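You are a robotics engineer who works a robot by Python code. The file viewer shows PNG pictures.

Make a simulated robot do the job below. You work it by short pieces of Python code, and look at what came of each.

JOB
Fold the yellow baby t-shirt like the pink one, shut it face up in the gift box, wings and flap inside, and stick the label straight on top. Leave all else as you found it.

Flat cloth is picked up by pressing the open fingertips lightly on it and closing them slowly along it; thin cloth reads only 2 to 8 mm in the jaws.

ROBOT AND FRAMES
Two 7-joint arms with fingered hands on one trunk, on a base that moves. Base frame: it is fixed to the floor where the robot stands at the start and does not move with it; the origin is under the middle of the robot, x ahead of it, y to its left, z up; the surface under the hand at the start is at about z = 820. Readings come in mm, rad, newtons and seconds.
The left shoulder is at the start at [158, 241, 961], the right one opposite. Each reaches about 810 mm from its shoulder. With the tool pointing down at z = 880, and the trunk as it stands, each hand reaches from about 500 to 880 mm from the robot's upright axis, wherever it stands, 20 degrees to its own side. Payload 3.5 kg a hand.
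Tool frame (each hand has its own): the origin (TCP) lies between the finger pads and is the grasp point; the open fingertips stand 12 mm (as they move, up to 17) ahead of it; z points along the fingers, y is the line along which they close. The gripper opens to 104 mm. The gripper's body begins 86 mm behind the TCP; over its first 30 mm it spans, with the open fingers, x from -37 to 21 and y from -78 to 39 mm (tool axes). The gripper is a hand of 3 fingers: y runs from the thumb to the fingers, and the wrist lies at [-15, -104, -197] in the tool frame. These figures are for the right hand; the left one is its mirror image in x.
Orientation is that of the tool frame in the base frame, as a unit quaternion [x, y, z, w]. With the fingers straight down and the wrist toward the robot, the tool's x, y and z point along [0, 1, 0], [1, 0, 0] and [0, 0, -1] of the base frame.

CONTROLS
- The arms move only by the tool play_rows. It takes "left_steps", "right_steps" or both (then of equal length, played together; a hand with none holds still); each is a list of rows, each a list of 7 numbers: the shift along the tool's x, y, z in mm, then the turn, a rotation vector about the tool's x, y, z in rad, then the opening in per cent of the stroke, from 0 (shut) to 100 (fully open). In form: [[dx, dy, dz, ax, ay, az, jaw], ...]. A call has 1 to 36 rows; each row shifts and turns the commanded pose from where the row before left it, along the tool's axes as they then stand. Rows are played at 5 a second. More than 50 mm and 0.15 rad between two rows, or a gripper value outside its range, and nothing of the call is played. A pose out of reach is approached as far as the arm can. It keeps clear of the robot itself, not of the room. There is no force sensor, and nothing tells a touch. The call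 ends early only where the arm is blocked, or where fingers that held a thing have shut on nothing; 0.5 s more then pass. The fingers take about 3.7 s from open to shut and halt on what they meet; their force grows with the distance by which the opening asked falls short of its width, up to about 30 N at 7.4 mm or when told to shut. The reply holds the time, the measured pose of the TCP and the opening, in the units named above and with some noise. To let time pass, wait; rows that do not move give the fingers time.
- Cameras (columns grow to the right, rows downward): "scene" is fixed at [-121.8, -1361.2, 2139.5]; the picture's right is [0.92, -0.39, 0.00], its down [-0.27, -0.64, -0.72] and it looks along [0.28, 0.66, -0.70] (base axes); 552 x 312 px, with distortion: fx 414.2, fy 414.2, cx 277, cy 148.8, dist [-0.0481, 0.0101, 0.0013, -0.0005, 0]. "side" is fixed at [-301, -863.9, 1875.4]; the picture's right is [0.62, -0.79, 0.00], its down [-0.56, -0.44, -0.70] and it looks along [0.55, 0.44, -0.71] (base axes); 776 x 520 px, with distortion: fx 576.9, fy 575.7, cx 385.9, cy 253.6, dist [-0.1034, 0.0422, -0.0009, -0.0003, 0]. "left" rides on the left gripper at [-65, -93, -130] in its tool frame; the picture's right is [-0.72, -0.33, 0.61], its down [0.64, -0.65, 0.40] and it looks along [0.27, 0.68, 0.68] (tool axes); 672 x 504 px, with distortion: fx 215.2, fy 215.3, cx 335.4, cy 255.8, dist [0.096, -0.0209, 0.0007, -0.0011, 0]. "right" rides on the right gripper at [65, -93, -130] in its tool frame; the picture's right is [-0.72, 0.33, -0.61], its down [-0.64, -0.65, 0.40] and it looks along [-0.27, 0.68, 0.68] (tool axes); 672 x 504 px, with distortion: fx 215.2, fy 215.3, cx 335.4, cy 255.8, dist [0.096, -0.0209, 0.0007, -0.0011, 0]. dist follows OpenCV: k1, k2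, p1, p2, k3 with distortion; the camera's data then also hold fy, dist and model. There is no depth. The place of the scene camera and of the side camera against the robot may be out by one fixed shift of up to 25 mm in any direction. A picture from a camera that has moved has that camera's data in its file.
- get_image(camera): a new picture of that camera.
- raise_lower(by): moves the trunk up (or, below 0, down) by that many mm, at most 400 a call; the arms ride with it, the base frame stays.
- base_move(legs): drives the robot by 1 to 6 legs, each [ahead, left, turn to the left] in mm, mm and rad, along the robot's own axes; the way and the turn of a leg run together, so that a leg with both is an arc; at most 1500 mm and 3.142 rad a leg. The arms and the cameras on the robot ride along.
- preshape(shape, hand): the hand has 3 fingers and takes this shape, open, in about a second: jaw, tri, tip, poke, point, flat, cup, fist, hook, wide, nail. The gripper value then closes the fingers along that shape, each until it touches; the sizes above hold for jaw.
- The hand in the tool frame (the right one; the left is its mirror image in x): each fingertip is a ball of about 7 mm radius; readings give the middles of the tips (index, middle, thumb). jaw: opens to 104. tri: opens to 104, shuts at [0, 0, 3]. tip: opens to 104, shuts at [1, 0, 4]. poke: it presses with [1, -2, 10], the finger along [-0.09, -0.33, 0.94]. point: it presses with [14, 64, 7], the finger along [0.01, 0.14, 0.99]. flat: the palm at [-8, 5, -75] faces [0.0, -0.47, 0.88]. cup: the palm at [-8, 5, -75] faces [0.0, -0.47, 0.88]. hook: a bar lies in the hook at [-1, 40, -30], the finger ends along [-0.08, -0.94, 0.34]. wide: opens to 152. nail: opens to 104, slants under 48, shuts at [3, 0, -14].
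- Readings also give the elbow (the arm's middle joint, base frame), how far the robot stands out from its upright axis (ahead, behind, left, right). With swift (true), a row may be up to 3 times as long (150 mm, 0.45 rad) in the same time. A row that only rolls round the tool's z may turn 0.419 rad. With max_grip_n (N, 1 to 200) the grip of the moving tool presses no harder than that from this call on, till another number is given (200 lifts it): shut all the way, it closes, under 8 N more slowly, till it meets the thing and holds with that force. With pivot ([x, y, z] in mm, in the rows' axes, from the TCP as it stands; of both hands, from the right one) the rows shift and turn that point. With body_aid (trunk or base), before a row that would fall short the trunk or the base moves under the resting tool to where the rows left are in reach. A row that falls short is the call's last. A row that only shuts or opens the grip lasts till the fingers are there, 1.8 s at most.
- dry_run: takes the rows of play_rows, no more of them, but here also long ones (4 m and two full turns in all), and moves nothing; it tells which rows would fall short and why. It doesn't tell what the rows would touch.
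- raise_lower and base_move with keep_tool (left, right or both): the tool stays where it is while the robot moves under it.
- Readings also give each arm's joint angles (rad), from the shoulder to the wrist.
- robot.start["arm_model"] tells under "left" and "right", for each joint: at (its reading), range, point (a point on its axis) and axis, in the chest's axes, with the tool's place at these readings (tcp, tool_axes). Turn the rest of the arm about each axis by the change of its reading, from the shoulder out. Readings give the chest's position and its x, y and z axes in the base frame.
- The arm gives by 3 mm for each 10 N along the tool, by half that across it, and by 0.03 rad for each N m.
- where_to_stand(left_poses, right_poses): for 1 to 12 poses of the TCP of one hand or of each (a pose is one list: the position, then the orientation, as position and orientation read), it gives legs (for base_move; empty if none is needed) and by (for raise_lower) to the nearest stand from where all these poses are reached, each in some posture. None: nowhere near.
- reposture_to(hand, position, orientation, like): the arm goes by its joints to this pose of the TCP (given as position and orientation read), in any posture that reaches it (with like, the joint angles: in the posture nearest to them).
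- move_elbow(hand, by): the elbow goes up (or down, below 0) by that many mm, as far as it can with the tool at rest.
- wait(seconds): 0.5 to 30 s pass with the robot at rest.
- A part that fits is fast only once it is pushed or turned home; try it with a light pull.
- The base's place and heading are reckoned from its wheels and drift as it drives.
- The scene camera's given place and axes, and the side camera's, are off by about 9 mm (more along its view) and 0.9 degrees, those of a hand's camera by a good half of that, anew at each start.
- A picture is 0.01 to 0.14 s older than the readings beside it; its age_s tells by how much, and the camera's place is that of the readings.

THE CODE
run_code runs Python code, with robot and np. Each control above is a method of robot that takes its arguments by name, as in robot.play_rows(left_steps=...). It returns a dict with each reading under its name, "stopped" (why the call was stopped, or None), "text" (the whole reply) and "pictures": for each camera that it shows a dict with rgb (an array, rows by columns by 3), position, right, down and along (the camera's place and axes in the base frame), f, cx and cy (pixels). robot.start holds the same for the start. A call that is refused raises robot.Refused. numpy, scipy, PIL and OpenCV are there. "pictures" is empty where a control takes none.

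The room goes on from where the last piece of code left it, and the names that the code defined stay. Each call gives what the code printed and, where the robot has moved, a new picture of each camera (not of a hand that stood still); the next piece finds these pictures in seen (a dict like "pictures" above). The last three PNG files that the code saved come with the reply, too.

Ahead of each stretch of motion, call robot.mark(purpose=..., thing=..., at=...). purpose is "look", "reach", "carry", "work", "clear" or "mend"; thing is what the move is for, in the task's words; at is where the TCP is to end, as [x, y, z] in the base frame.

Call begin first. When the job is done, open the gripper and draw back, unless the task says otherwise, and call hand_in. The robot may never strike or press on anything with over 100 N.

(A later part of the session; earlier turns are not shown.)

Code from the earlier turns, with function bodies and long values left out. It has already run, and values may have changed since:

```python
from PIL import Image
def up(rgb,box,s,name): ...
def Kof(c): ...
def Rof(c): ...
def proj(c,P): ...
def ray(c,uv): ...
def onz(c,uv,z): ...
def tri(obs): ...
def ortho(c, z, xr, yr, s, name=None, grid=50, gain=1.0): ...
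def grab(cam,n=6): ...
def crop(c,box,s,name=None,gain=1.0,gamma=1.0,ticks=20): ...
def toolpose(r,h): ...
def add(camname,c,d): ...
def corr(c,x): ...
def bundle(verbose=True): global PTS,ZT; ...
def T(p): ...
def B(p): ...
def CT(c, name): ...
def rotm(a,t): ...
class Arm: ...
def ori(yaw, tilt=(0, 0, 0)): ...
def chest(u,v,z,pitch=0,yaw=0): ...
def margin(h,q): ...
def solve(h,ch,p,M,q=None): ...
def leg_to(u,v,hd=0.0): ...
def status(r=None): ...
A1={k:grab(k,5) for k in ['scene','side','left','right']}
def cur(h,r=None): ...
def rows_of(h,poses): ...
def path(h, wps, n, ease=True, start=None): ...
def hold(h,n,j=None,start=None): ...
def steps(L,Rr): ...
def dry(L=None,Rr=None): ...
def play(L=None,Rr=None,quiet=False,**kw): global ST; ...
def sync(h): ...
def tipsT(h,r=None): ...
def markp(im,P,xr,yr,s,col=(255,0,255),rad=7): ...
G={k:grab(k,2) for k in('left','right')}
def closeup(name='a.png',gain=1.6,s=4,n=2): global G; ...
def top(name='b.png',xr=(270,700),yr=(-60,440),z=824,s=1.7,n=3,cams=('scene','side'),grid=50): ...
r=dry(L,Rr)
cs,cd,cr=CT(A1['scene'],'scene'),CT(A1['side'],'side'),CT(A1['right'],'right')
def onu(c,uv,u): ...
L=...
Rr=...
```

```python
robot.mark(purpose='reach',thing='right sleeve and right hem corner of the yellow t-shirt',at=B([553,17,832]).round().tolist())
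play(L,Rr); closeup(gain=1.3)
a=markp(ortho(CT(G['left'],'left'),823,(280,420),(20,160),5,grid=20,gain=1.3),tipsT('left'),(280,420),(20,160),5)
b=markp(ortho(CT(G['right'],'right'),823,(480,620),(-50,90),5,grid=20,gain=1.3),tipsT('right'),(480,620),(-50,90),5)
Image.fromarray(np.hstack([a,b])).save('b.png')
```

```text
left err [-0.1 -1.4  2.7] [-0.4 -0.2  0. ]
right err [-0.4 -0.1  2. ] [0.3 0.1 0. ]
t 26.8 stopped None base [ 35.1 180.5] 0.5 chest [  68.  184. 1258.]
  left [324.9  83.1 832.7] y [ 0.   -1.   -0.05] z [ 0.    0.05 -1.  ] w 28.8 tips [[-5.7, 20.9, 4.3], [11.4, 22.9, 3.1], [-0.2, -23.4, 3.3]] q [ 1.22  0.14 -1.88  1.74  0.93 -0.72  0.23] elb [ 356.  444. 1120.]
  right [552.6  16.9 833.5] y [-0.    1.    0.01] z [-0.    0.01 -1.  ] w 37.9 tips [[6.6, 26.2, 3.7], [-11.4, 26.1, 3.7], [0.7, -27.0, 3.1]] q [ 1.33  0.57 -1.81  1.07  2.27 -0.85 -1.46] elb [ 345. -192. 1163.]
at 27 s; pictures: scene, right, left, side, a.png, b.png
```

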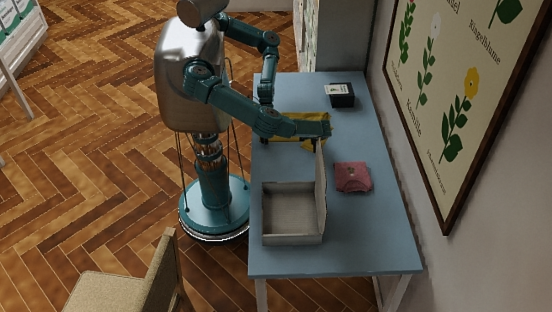

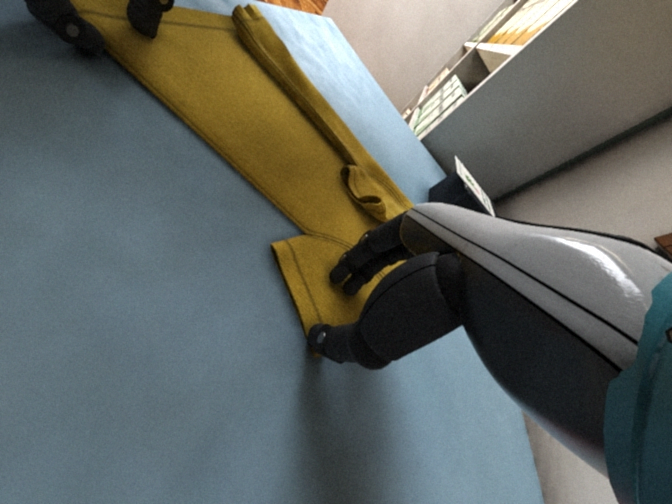

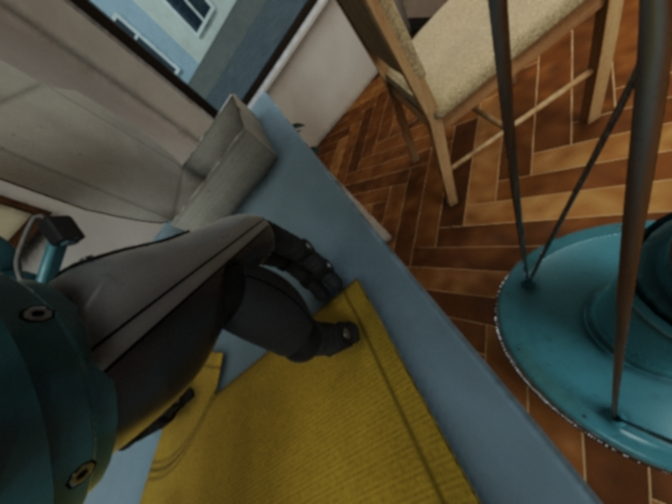

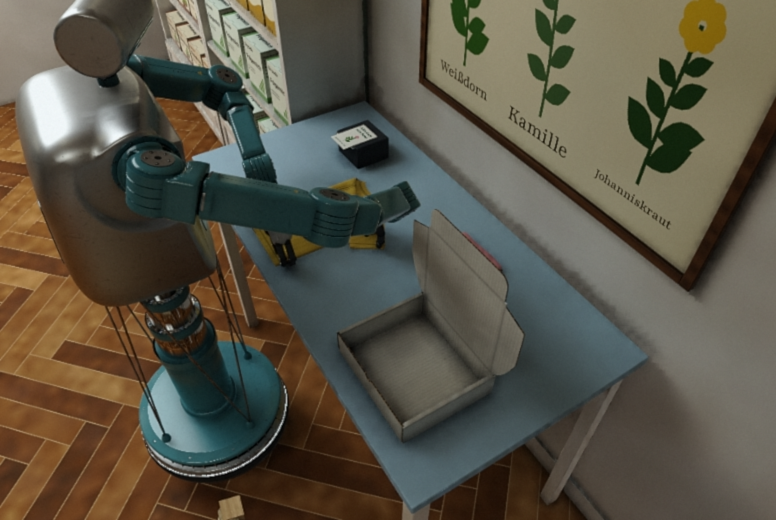

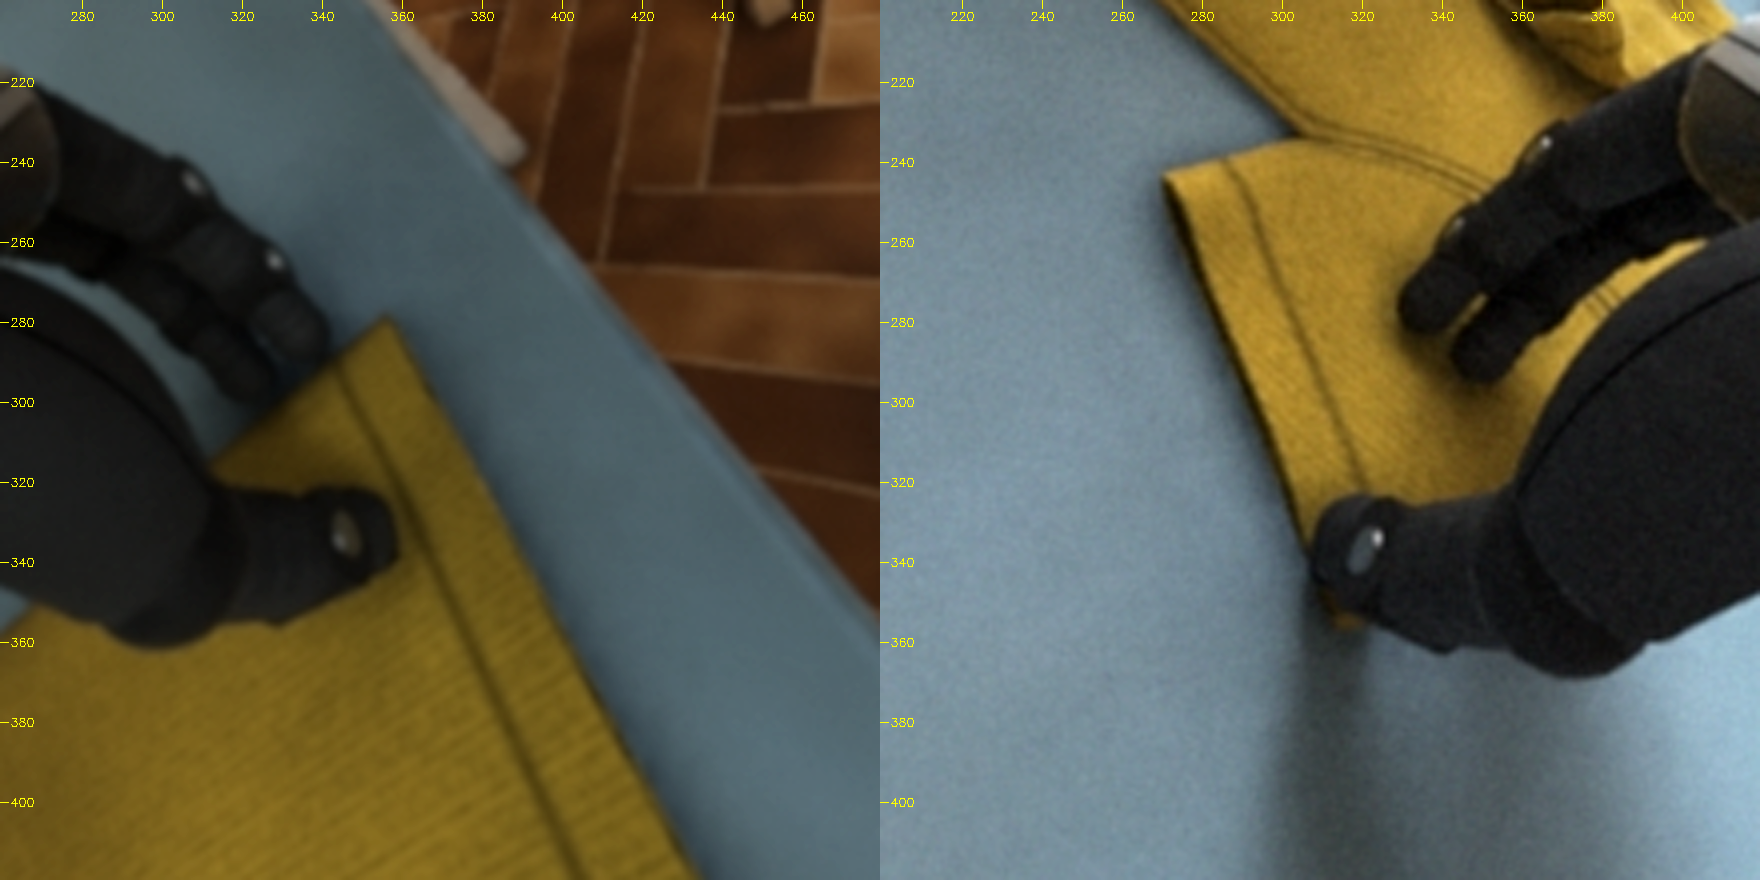

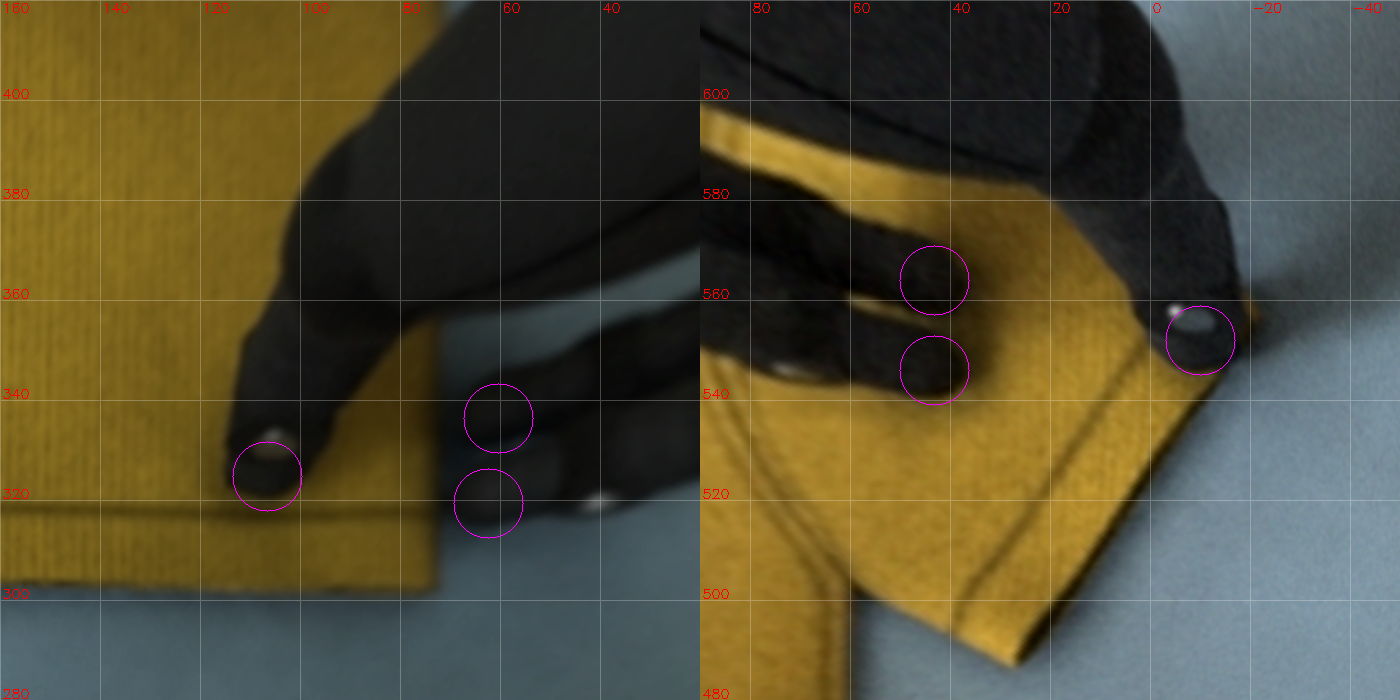

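```python
robot.mark(purpose='work',thing='pinch the right sleeve and hem corner of the yellow t-shirt',at=B([553,36,832]).round().tolist())
L=path('left',[((325,87,829.5),ori(-90,(3,0,0)),30,1),((325,101,829.5),ori(-90,(3,0,0)),6,6),((325,102,829.5),ori(-90,(3,0,0)),0,7),((325,102,829.5),ori(-90,(3,0,0)),0,9),((325,106,842),ori(-90),0,12)],12,ease=False)
Rr=path('right',[((553,19.5,831.3),ori(90),36,1),((553,35,831.3),ori(90),7,6),((553,36,831.3),ori(90),0,7),((553,36,831.3),ori(90),0,9),((553,40,848),ori(90),0,12)],12,ease=False)
play(L,Rr); closeup(gain=1.3); top(); top('c.png',cams=('left','right'))
```

```text
left err [ 0.4  0.2 -0.9] [ 0.3 -0.2  0. ]
right err [-0.1 -0.6  0.7] [ 0.1 -0.1 -0.1]
t 29.7 stopped None base [ 35.  180.6] 0.5 chest [  68.  184. 1258.]
  left [325.4 106.2 841.1] y [ 0. -1. -0.] z [ 0.  0. -1.] w 4.1 tips [[-6.5, 10.5, 3.6], [11.4, 8.4, 2.5], [1.1, -1.8, -0.5]] q [ 1.23  0.25 -1.88  1.84  0.9  -0.69  0.22] elb [ 352.  476. 1123.]
  right [552.9  39.4 848.7] y [0. 1. 0.] z [ 0.  0. -1.] w 4.1 tips [[6.0, 11.4, 3.9], [-10.9, 4.0, 0.8], [3.1, -2.6, 0.4]] q [ 1.39  0.55 -1.85  1.13  2.26 -0.82 -1.38] elb [ 352. -188. 1175.]
at 32 s; pictures: scene, right, left, side, a.png, b.png, c.png
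```

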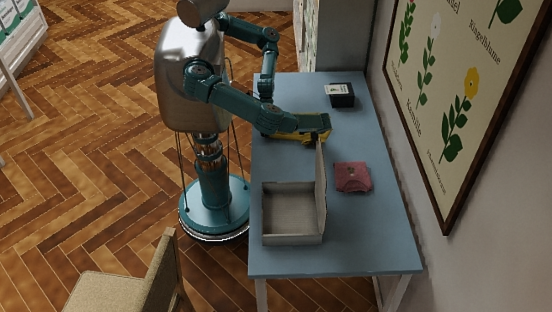

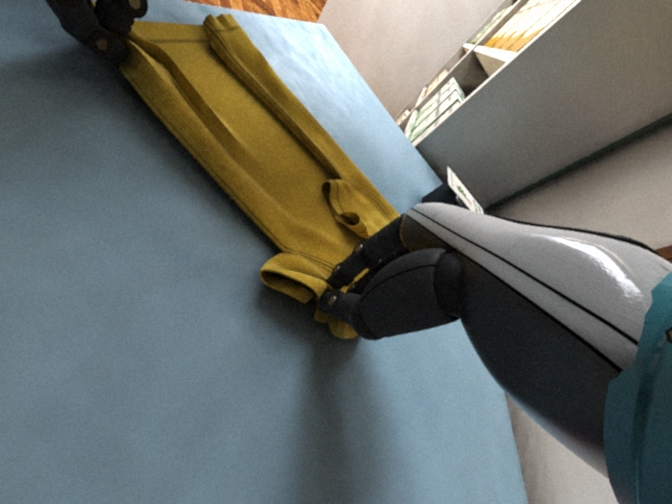

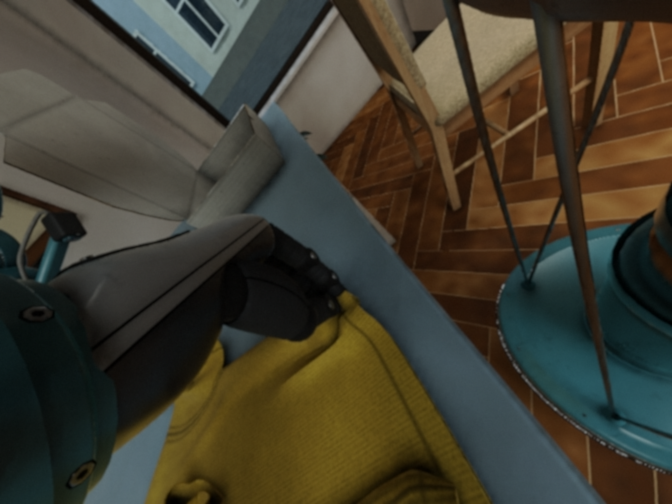

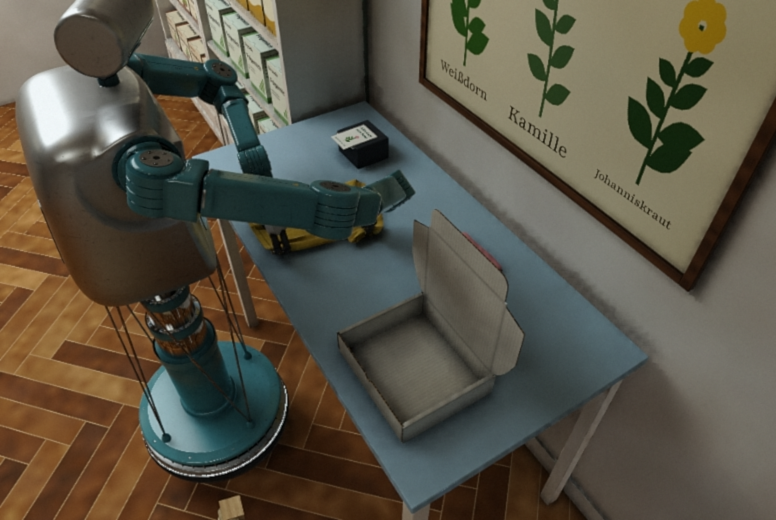

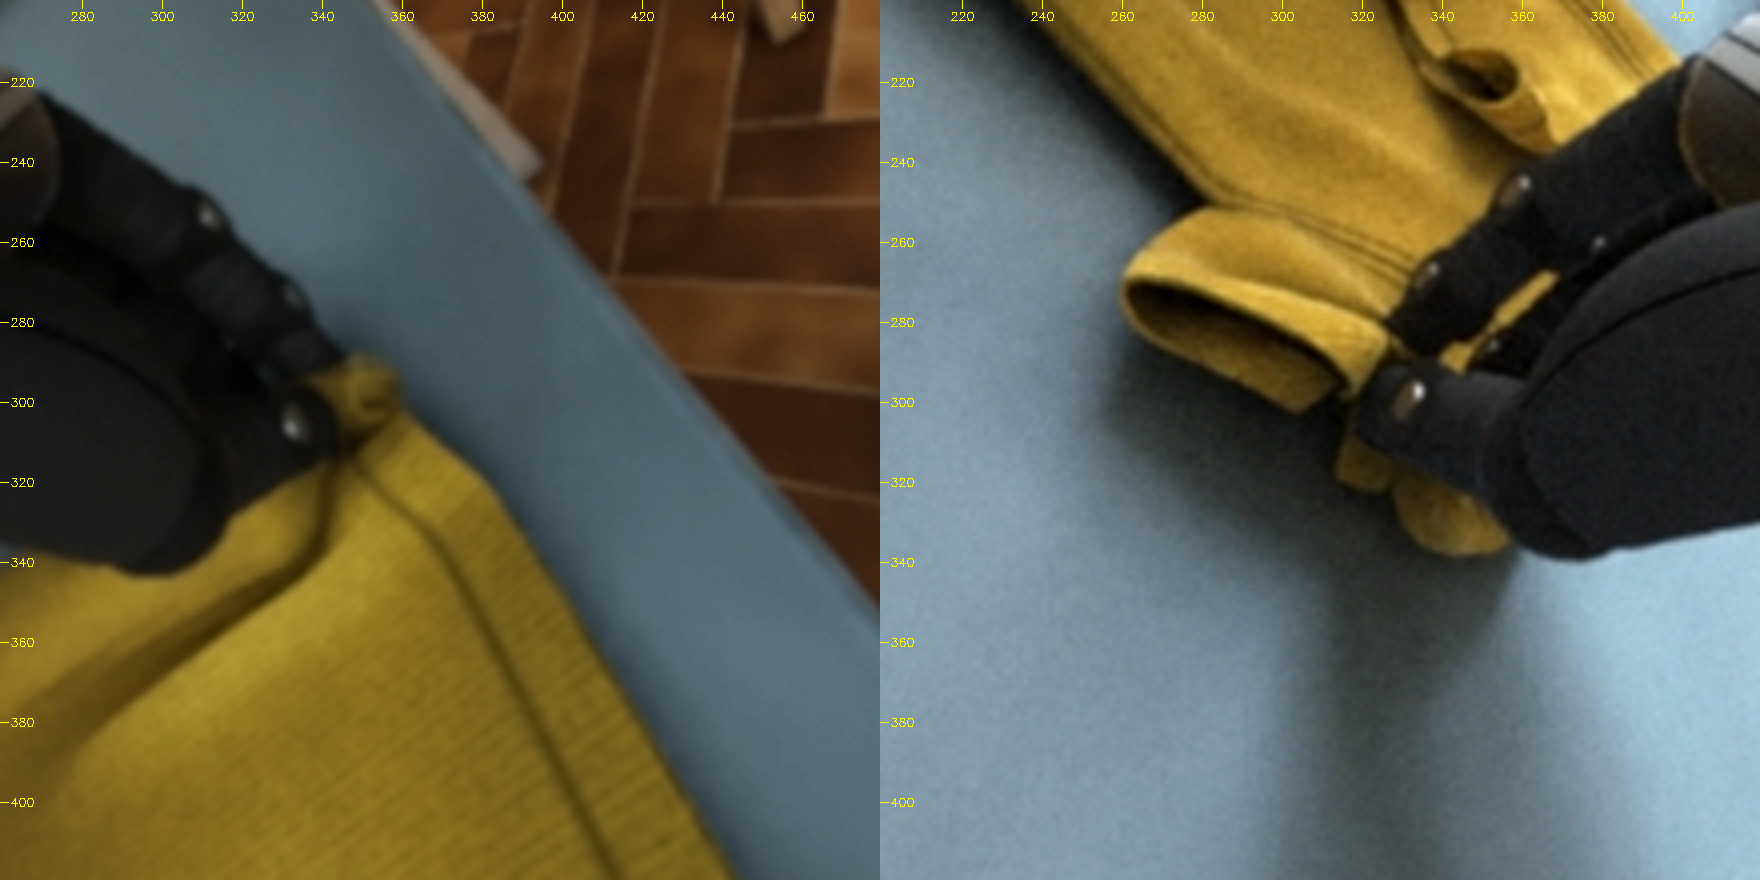

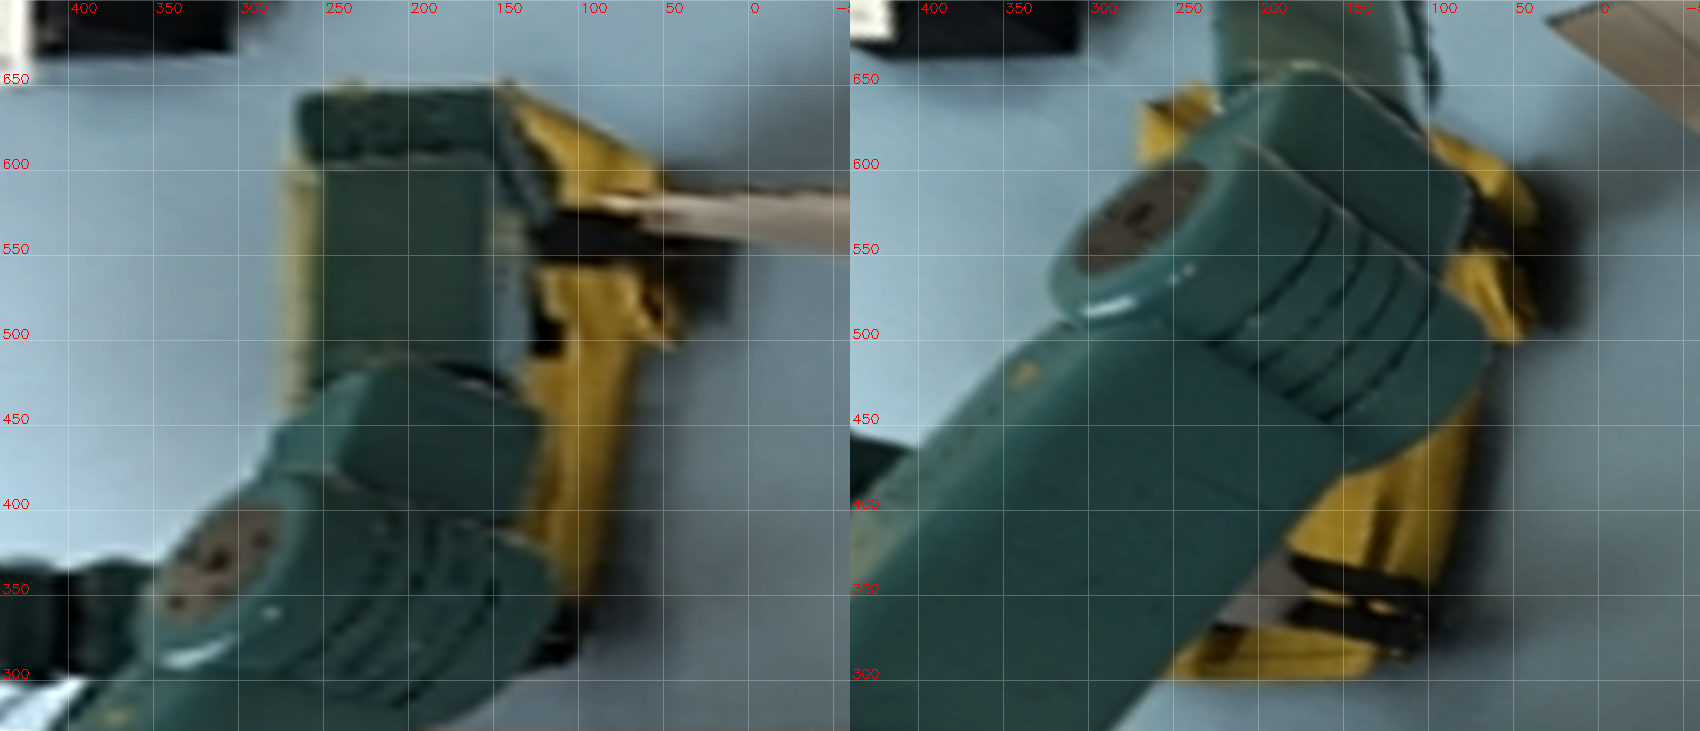

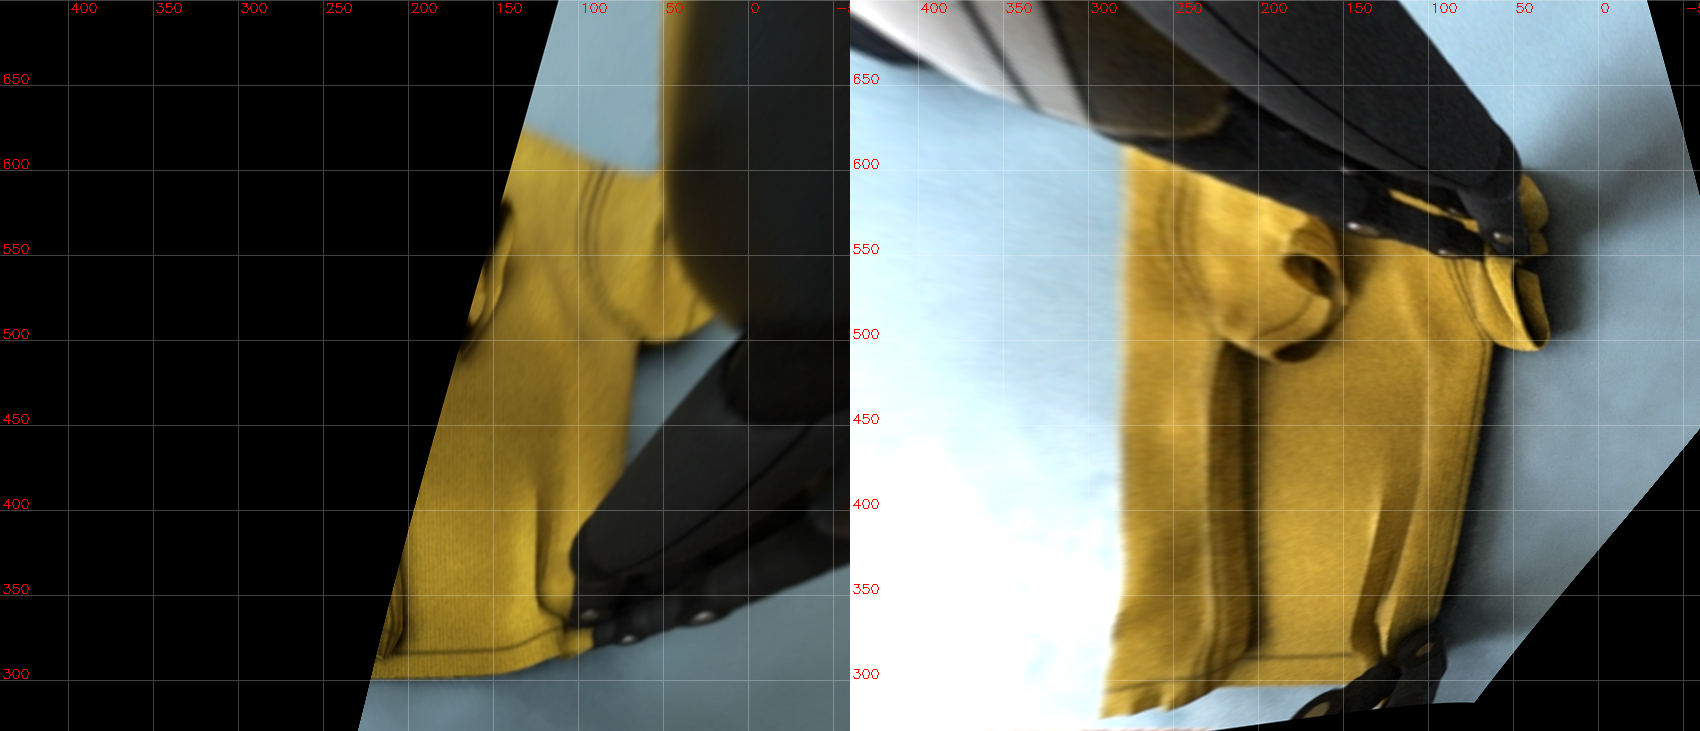

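```python
Rr=path('right',[((553,66,876),ori(90,(0,0,0)),0,1),((553,119,891),ori(90,(-4,0,0)),0,2),((553,170,880),ori(90,(-8,0,0)),0,3),((553,198,856),ori(90,(-12,0,0)),0,4)],14)
L=path('left',[((325,114,851),ori(-90,(-6,0,0)),0,1),((325,127,855),ori(-90,(-15,0,0)),0,2),((325,143,852),ori(-90,(-24,0,0)),0,3),((325,156,844),ori(-90,(-30,0,0)),0,4)],14)
r=dry(L,Rr)
if 'every row is in reach' in r['text']:
    robot.mark(purpose='work',thing='fold the right side of the yellow t-shirt',at=B([553,198,856]).round().tolist())
    play(L,Rr); closeup(gain=1.3); top(); top('c.png',cams=('left','right'))
```

```text
left_steps 14 max step 5.9 0.056
right_steps 14 max step 20.6 0.025
every row is in reach
left fingertips at the last pose, as now bent (base frame): [[351.0, 24.0, 843.0], [367.0, 15.0, 845.0], [362.0, 27.0, 845.0]]
right fingertips at the last pose, as now bent (base frame): [[585.0, -1.0, 849.0], [598.0, -16.0, 856.0], [582.0, -13.0, 856.0]]
left err [ 0.6 -0.1 -0.3] [ 0.3 -0.3 -0. ]
right err [-0.7 -0.1  0.9] [0.2 0.2 0. ]
t 35.4 stopped None base [ 35.1 180.5] 0.5 chest [  68.  184. 1258.]
  left [325.6 155.9 843.7] y [-0.   -0.87  0.49] z [ 0.   -0.49 -0.87] w 1.2 tips [[-5.8, 6.8, 3.4], [11.7, 9.8, 5.0], [3.5, 2.2, -0.7]] q [ 1.21  0.58 -2.09  1.85  0.88  0.15  0.01] elb [ 317.  571. 1126.]
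  right [552.3 197.9 856.9] y [-0.    0.98 -0.2 ] z [-0.   -0.2  -0.98] w 0.2 tips [[5.9, 11.8, 4.7], [-12.0, 0.8, 0.4], [4.3, -2.0, 0.2]] q [ 1.5   0.04 -2.04  0.91  2.13 -0.79 -0.92] elb [ 387.  -38. 1194.]
at 36 s; pictures: scene, right, left, side, a.png, b.png, c.png
```

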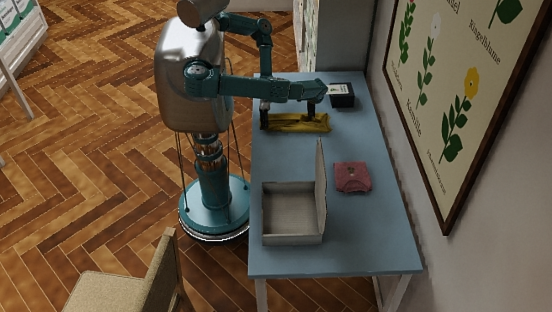

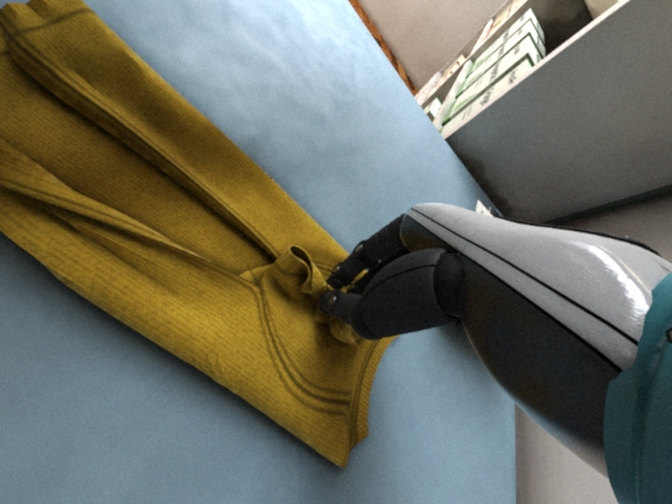

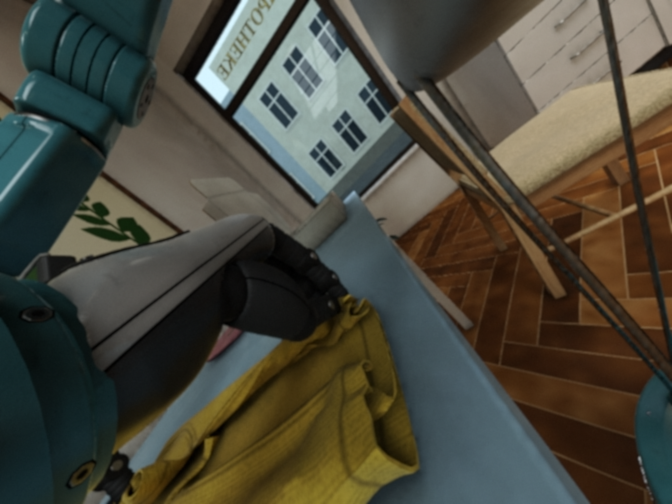

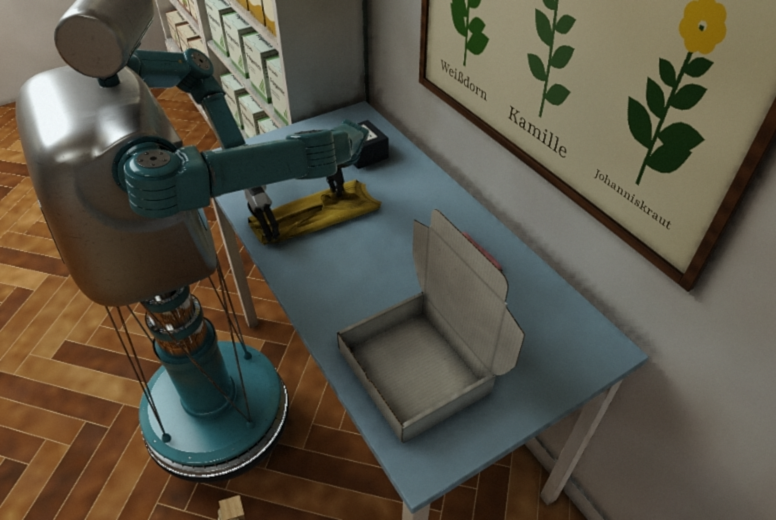

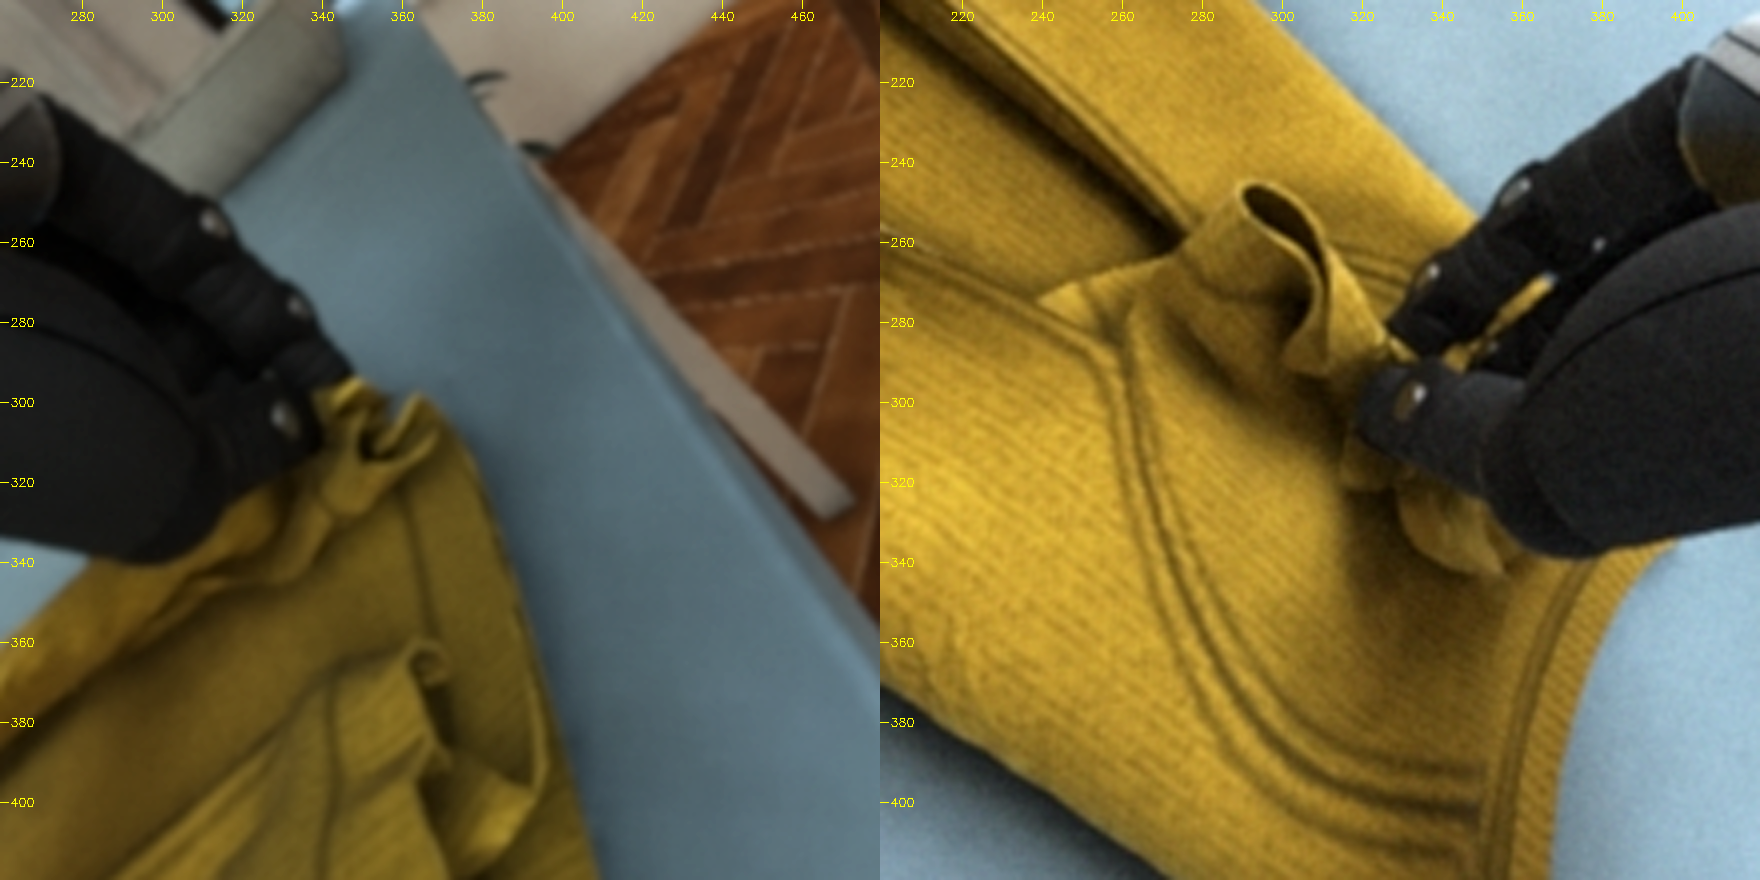

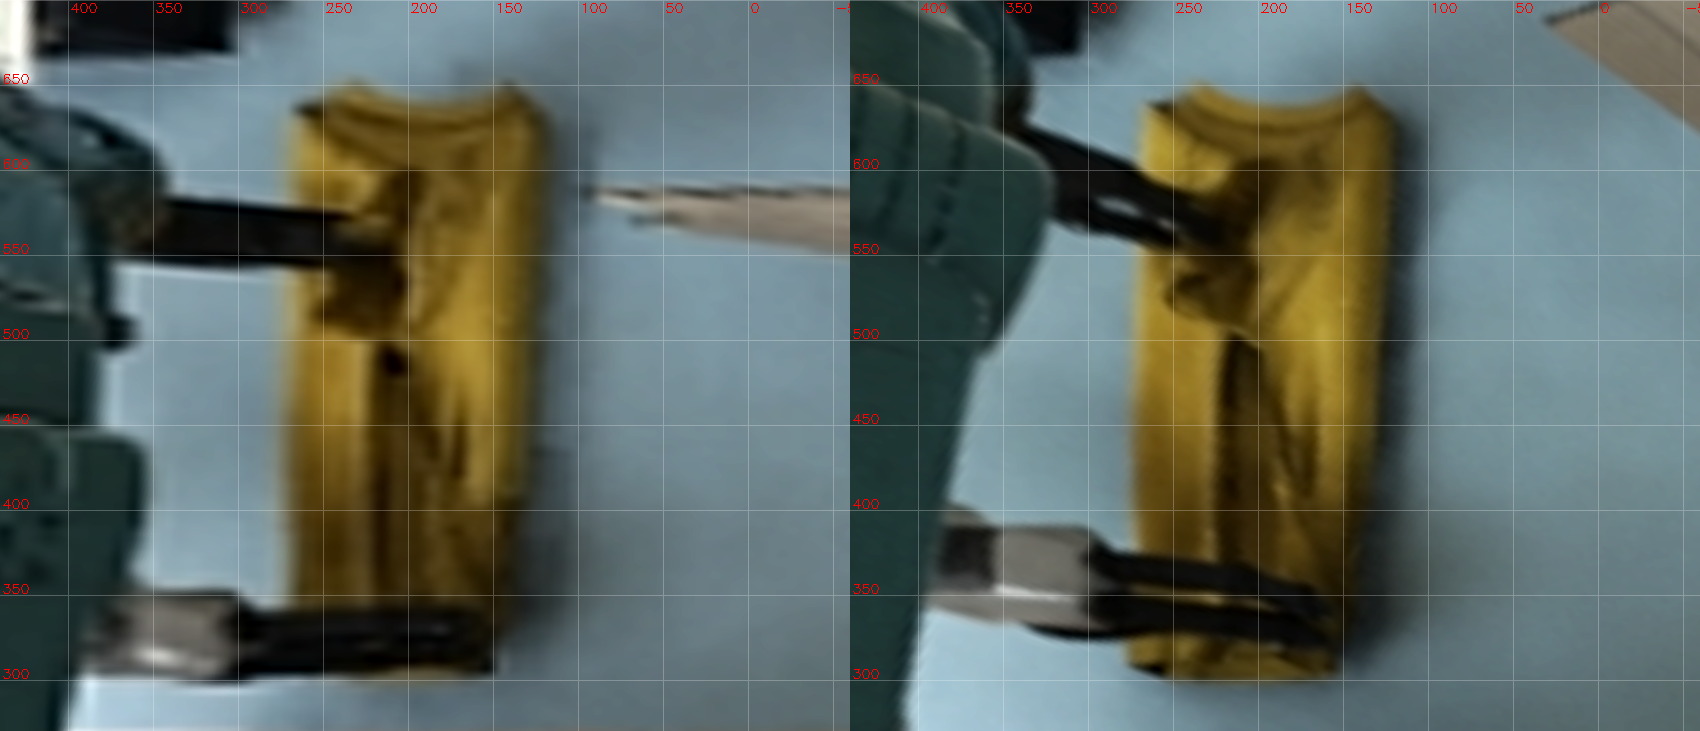

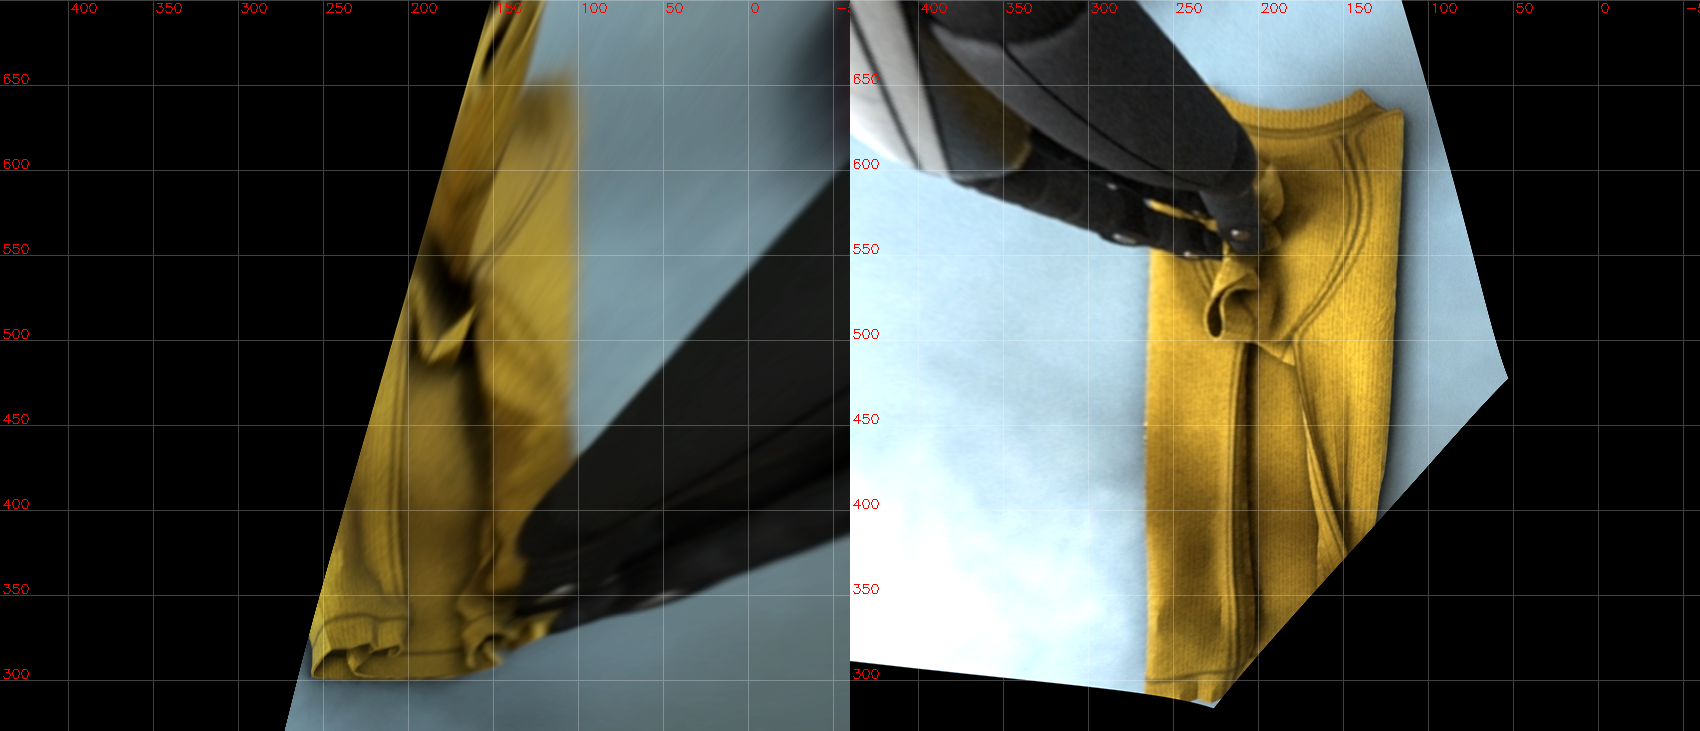

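```python
Rr=path('right',[((553,200,855),ori(90,(-10,0,0)),18,2),((551,210,853),ori(90,(-6,0,0)),18,4),((546,250,852),ori(90,(0,0,0)),18,8),((540,245,900),ori(80),22,11)],11,ease=False)
L=path('left',[((325,152,846),ori(-90,(-24,0,0)),18,2),((325,160,845),ori(-90,(-12,0,0)),18,4),((325,192,845),ori(-90,(-2,0,0)),18,8),((335,235,900),ori(-82),22,11)],11,ease=False)
r=dry(L,Rr)
if 'every row is in reach' in r['text']:
    robot.mark(purpose='clear',thing='right side of the yellow t-shirt',at=B([540,245,900]).round().tolist())
    play(L,Rr); top(); top('c.png',cams=('left','right'),z=830)
```

```text
left_steps 11 max step 31.0 0.105
right_steps 11 max step 23.0 0.058
every row is in reach
left fingertips at the last pose, as now bent (base frame): [[389.0, 94.0, 895.0], [406.0, 87.0, 895.0], [399.0, 97.0, 900.0]]
right fingertips at the last pose, as now bent (base frame): [[592.0, 49.0, 896.0], [602.0, 30.0, 900.0], [587.0, 36.0, 900.0]]
left err [-0.2 -0.1 -0.2] [0.2 0.2 0. ]
right err [-0.3 -1.1  0.9] [-0.1  0.1  0. ]
t 38.6 stopped None base [ 35.1 180.5] 0.5 chest [  69.  184. 1258.]
  left [334.8 234.9 899.8] y [ 0.14 -0.99 -0.  ] z [-0.  0. -1.] w 23.0 tips [[-5.6, 17.3, 4.6], [11.5, 19.3, 4.4], [-0.5, -20.1, 2.8]] q [ 1.37  0.73 -1.88  2.23  0.93 -0.7   0.24] elb [ 314.  607. 1178.]
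  right [539.7 243.9 900.9] y [ 0.17  0.98 -0.  ] z [-0. -0. -1.] w 21.8 tips [[5.9, 19.3, 3.6], [-11.2, 18.3, 3.7], [0.8, -19.2, 3.6]] q [ 1.6   0.12 -2.07  1.2   2.13 -0.5  -0.64] elb [ 393.  -64. 1225.]
at 39 s; pictures: scene, right, left, side, b.png, c.png
```

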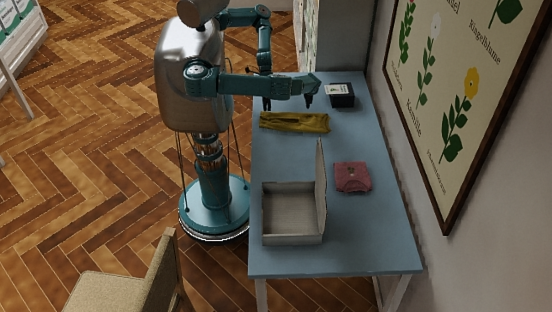

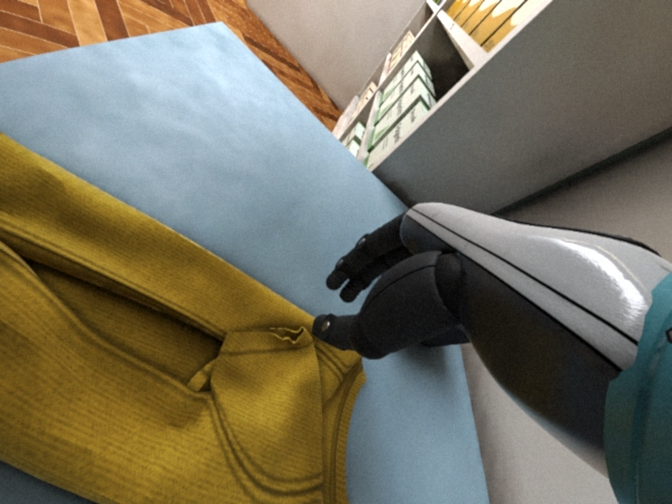

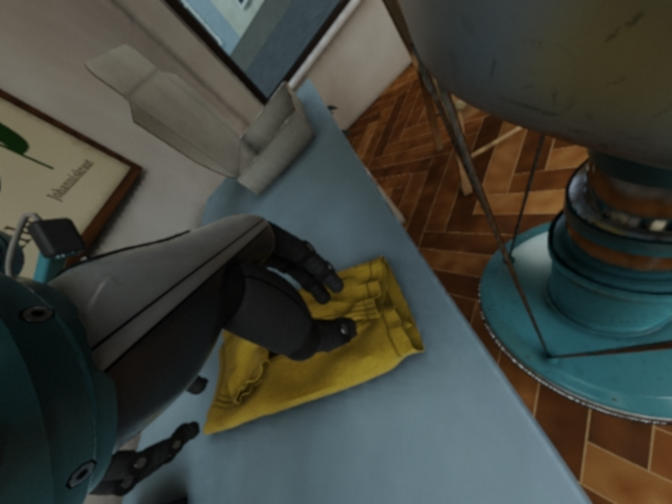

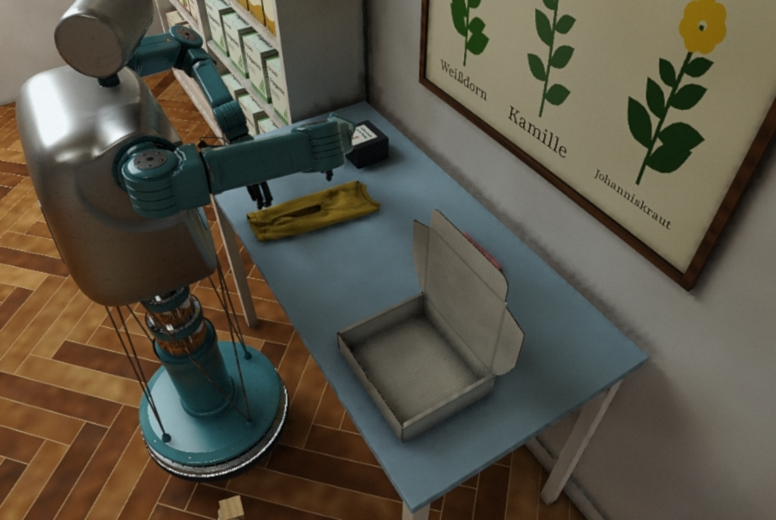

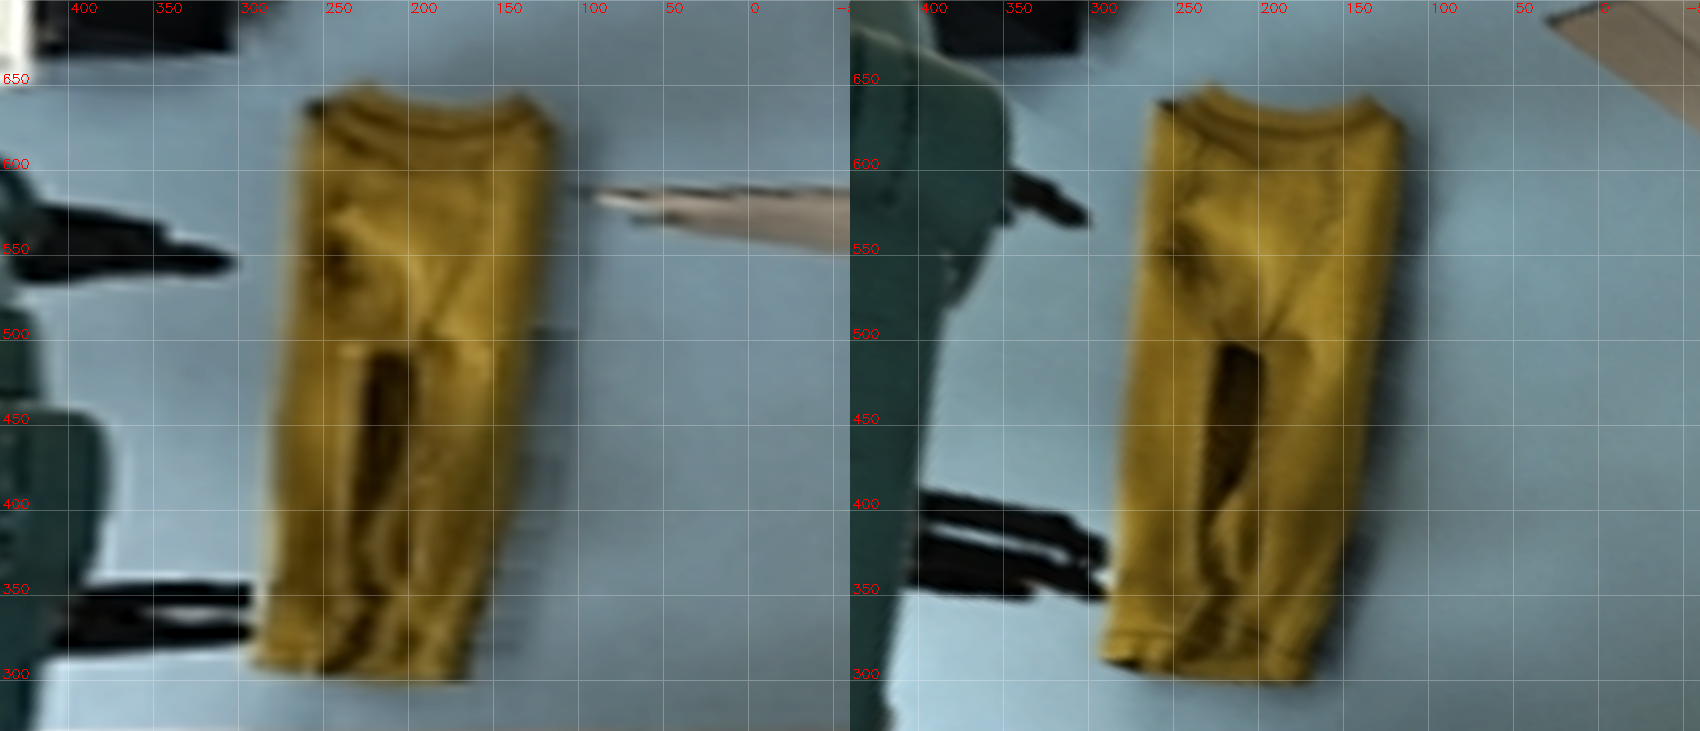

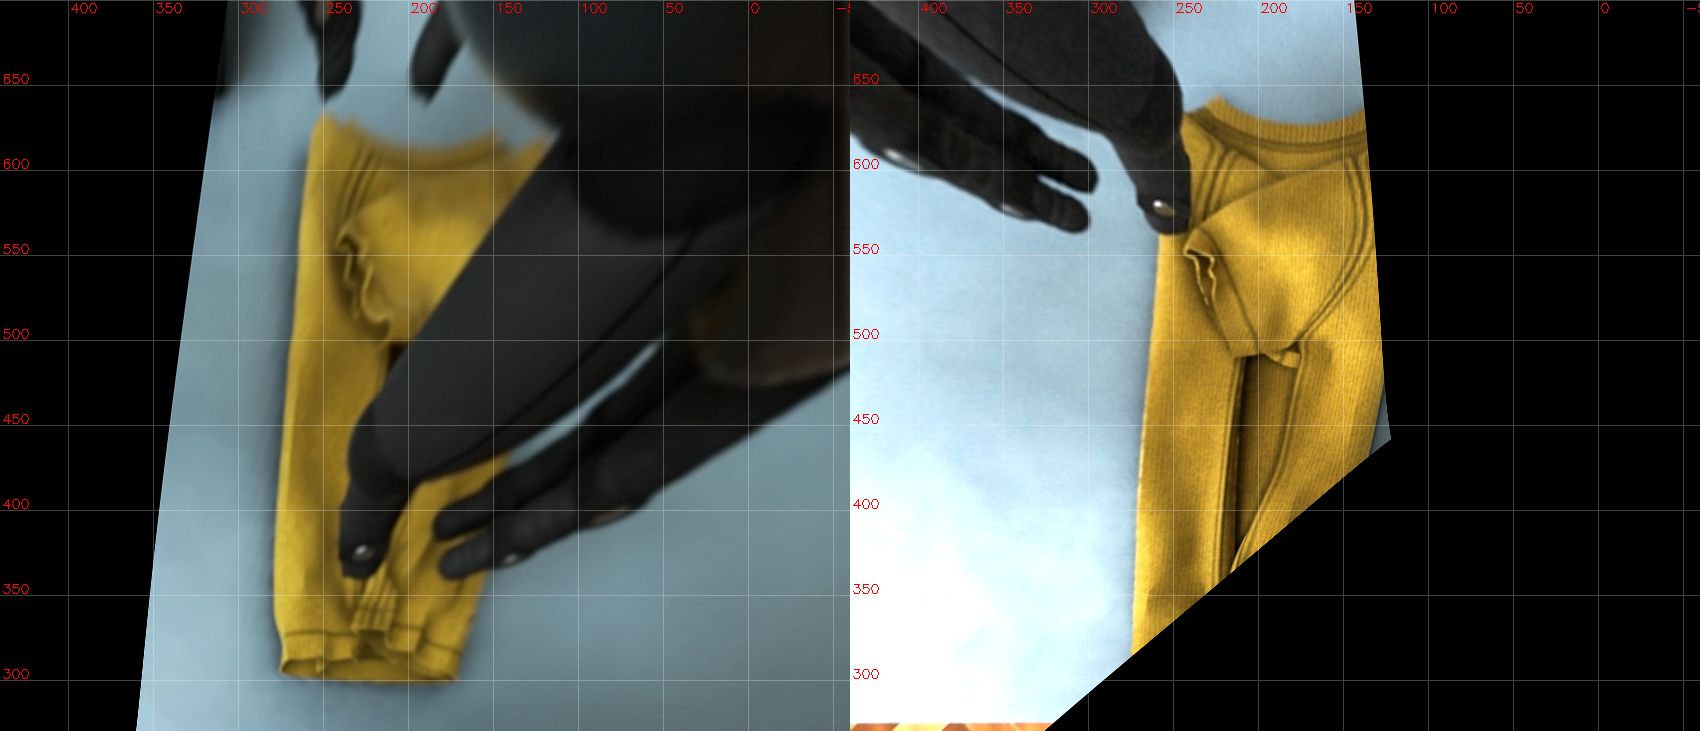

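```python
G['left']=grab('left',6)
crop(G['left'],(190,230,450,450),5,'a.png',gain=1.8)
a=crop(G['side'],(235,170,395,250),8,gain=1.8); b=crop(G['scene'],(252,102,342,142),14.22,gain=1.8)
w=min(a.shape[1],b.shape[1]);Image.fromarray(np.vstack([a[:,:w],b[:,:w]])).save('b.png')
```

```text
at 39 s; pictures: a.png, b.png
```

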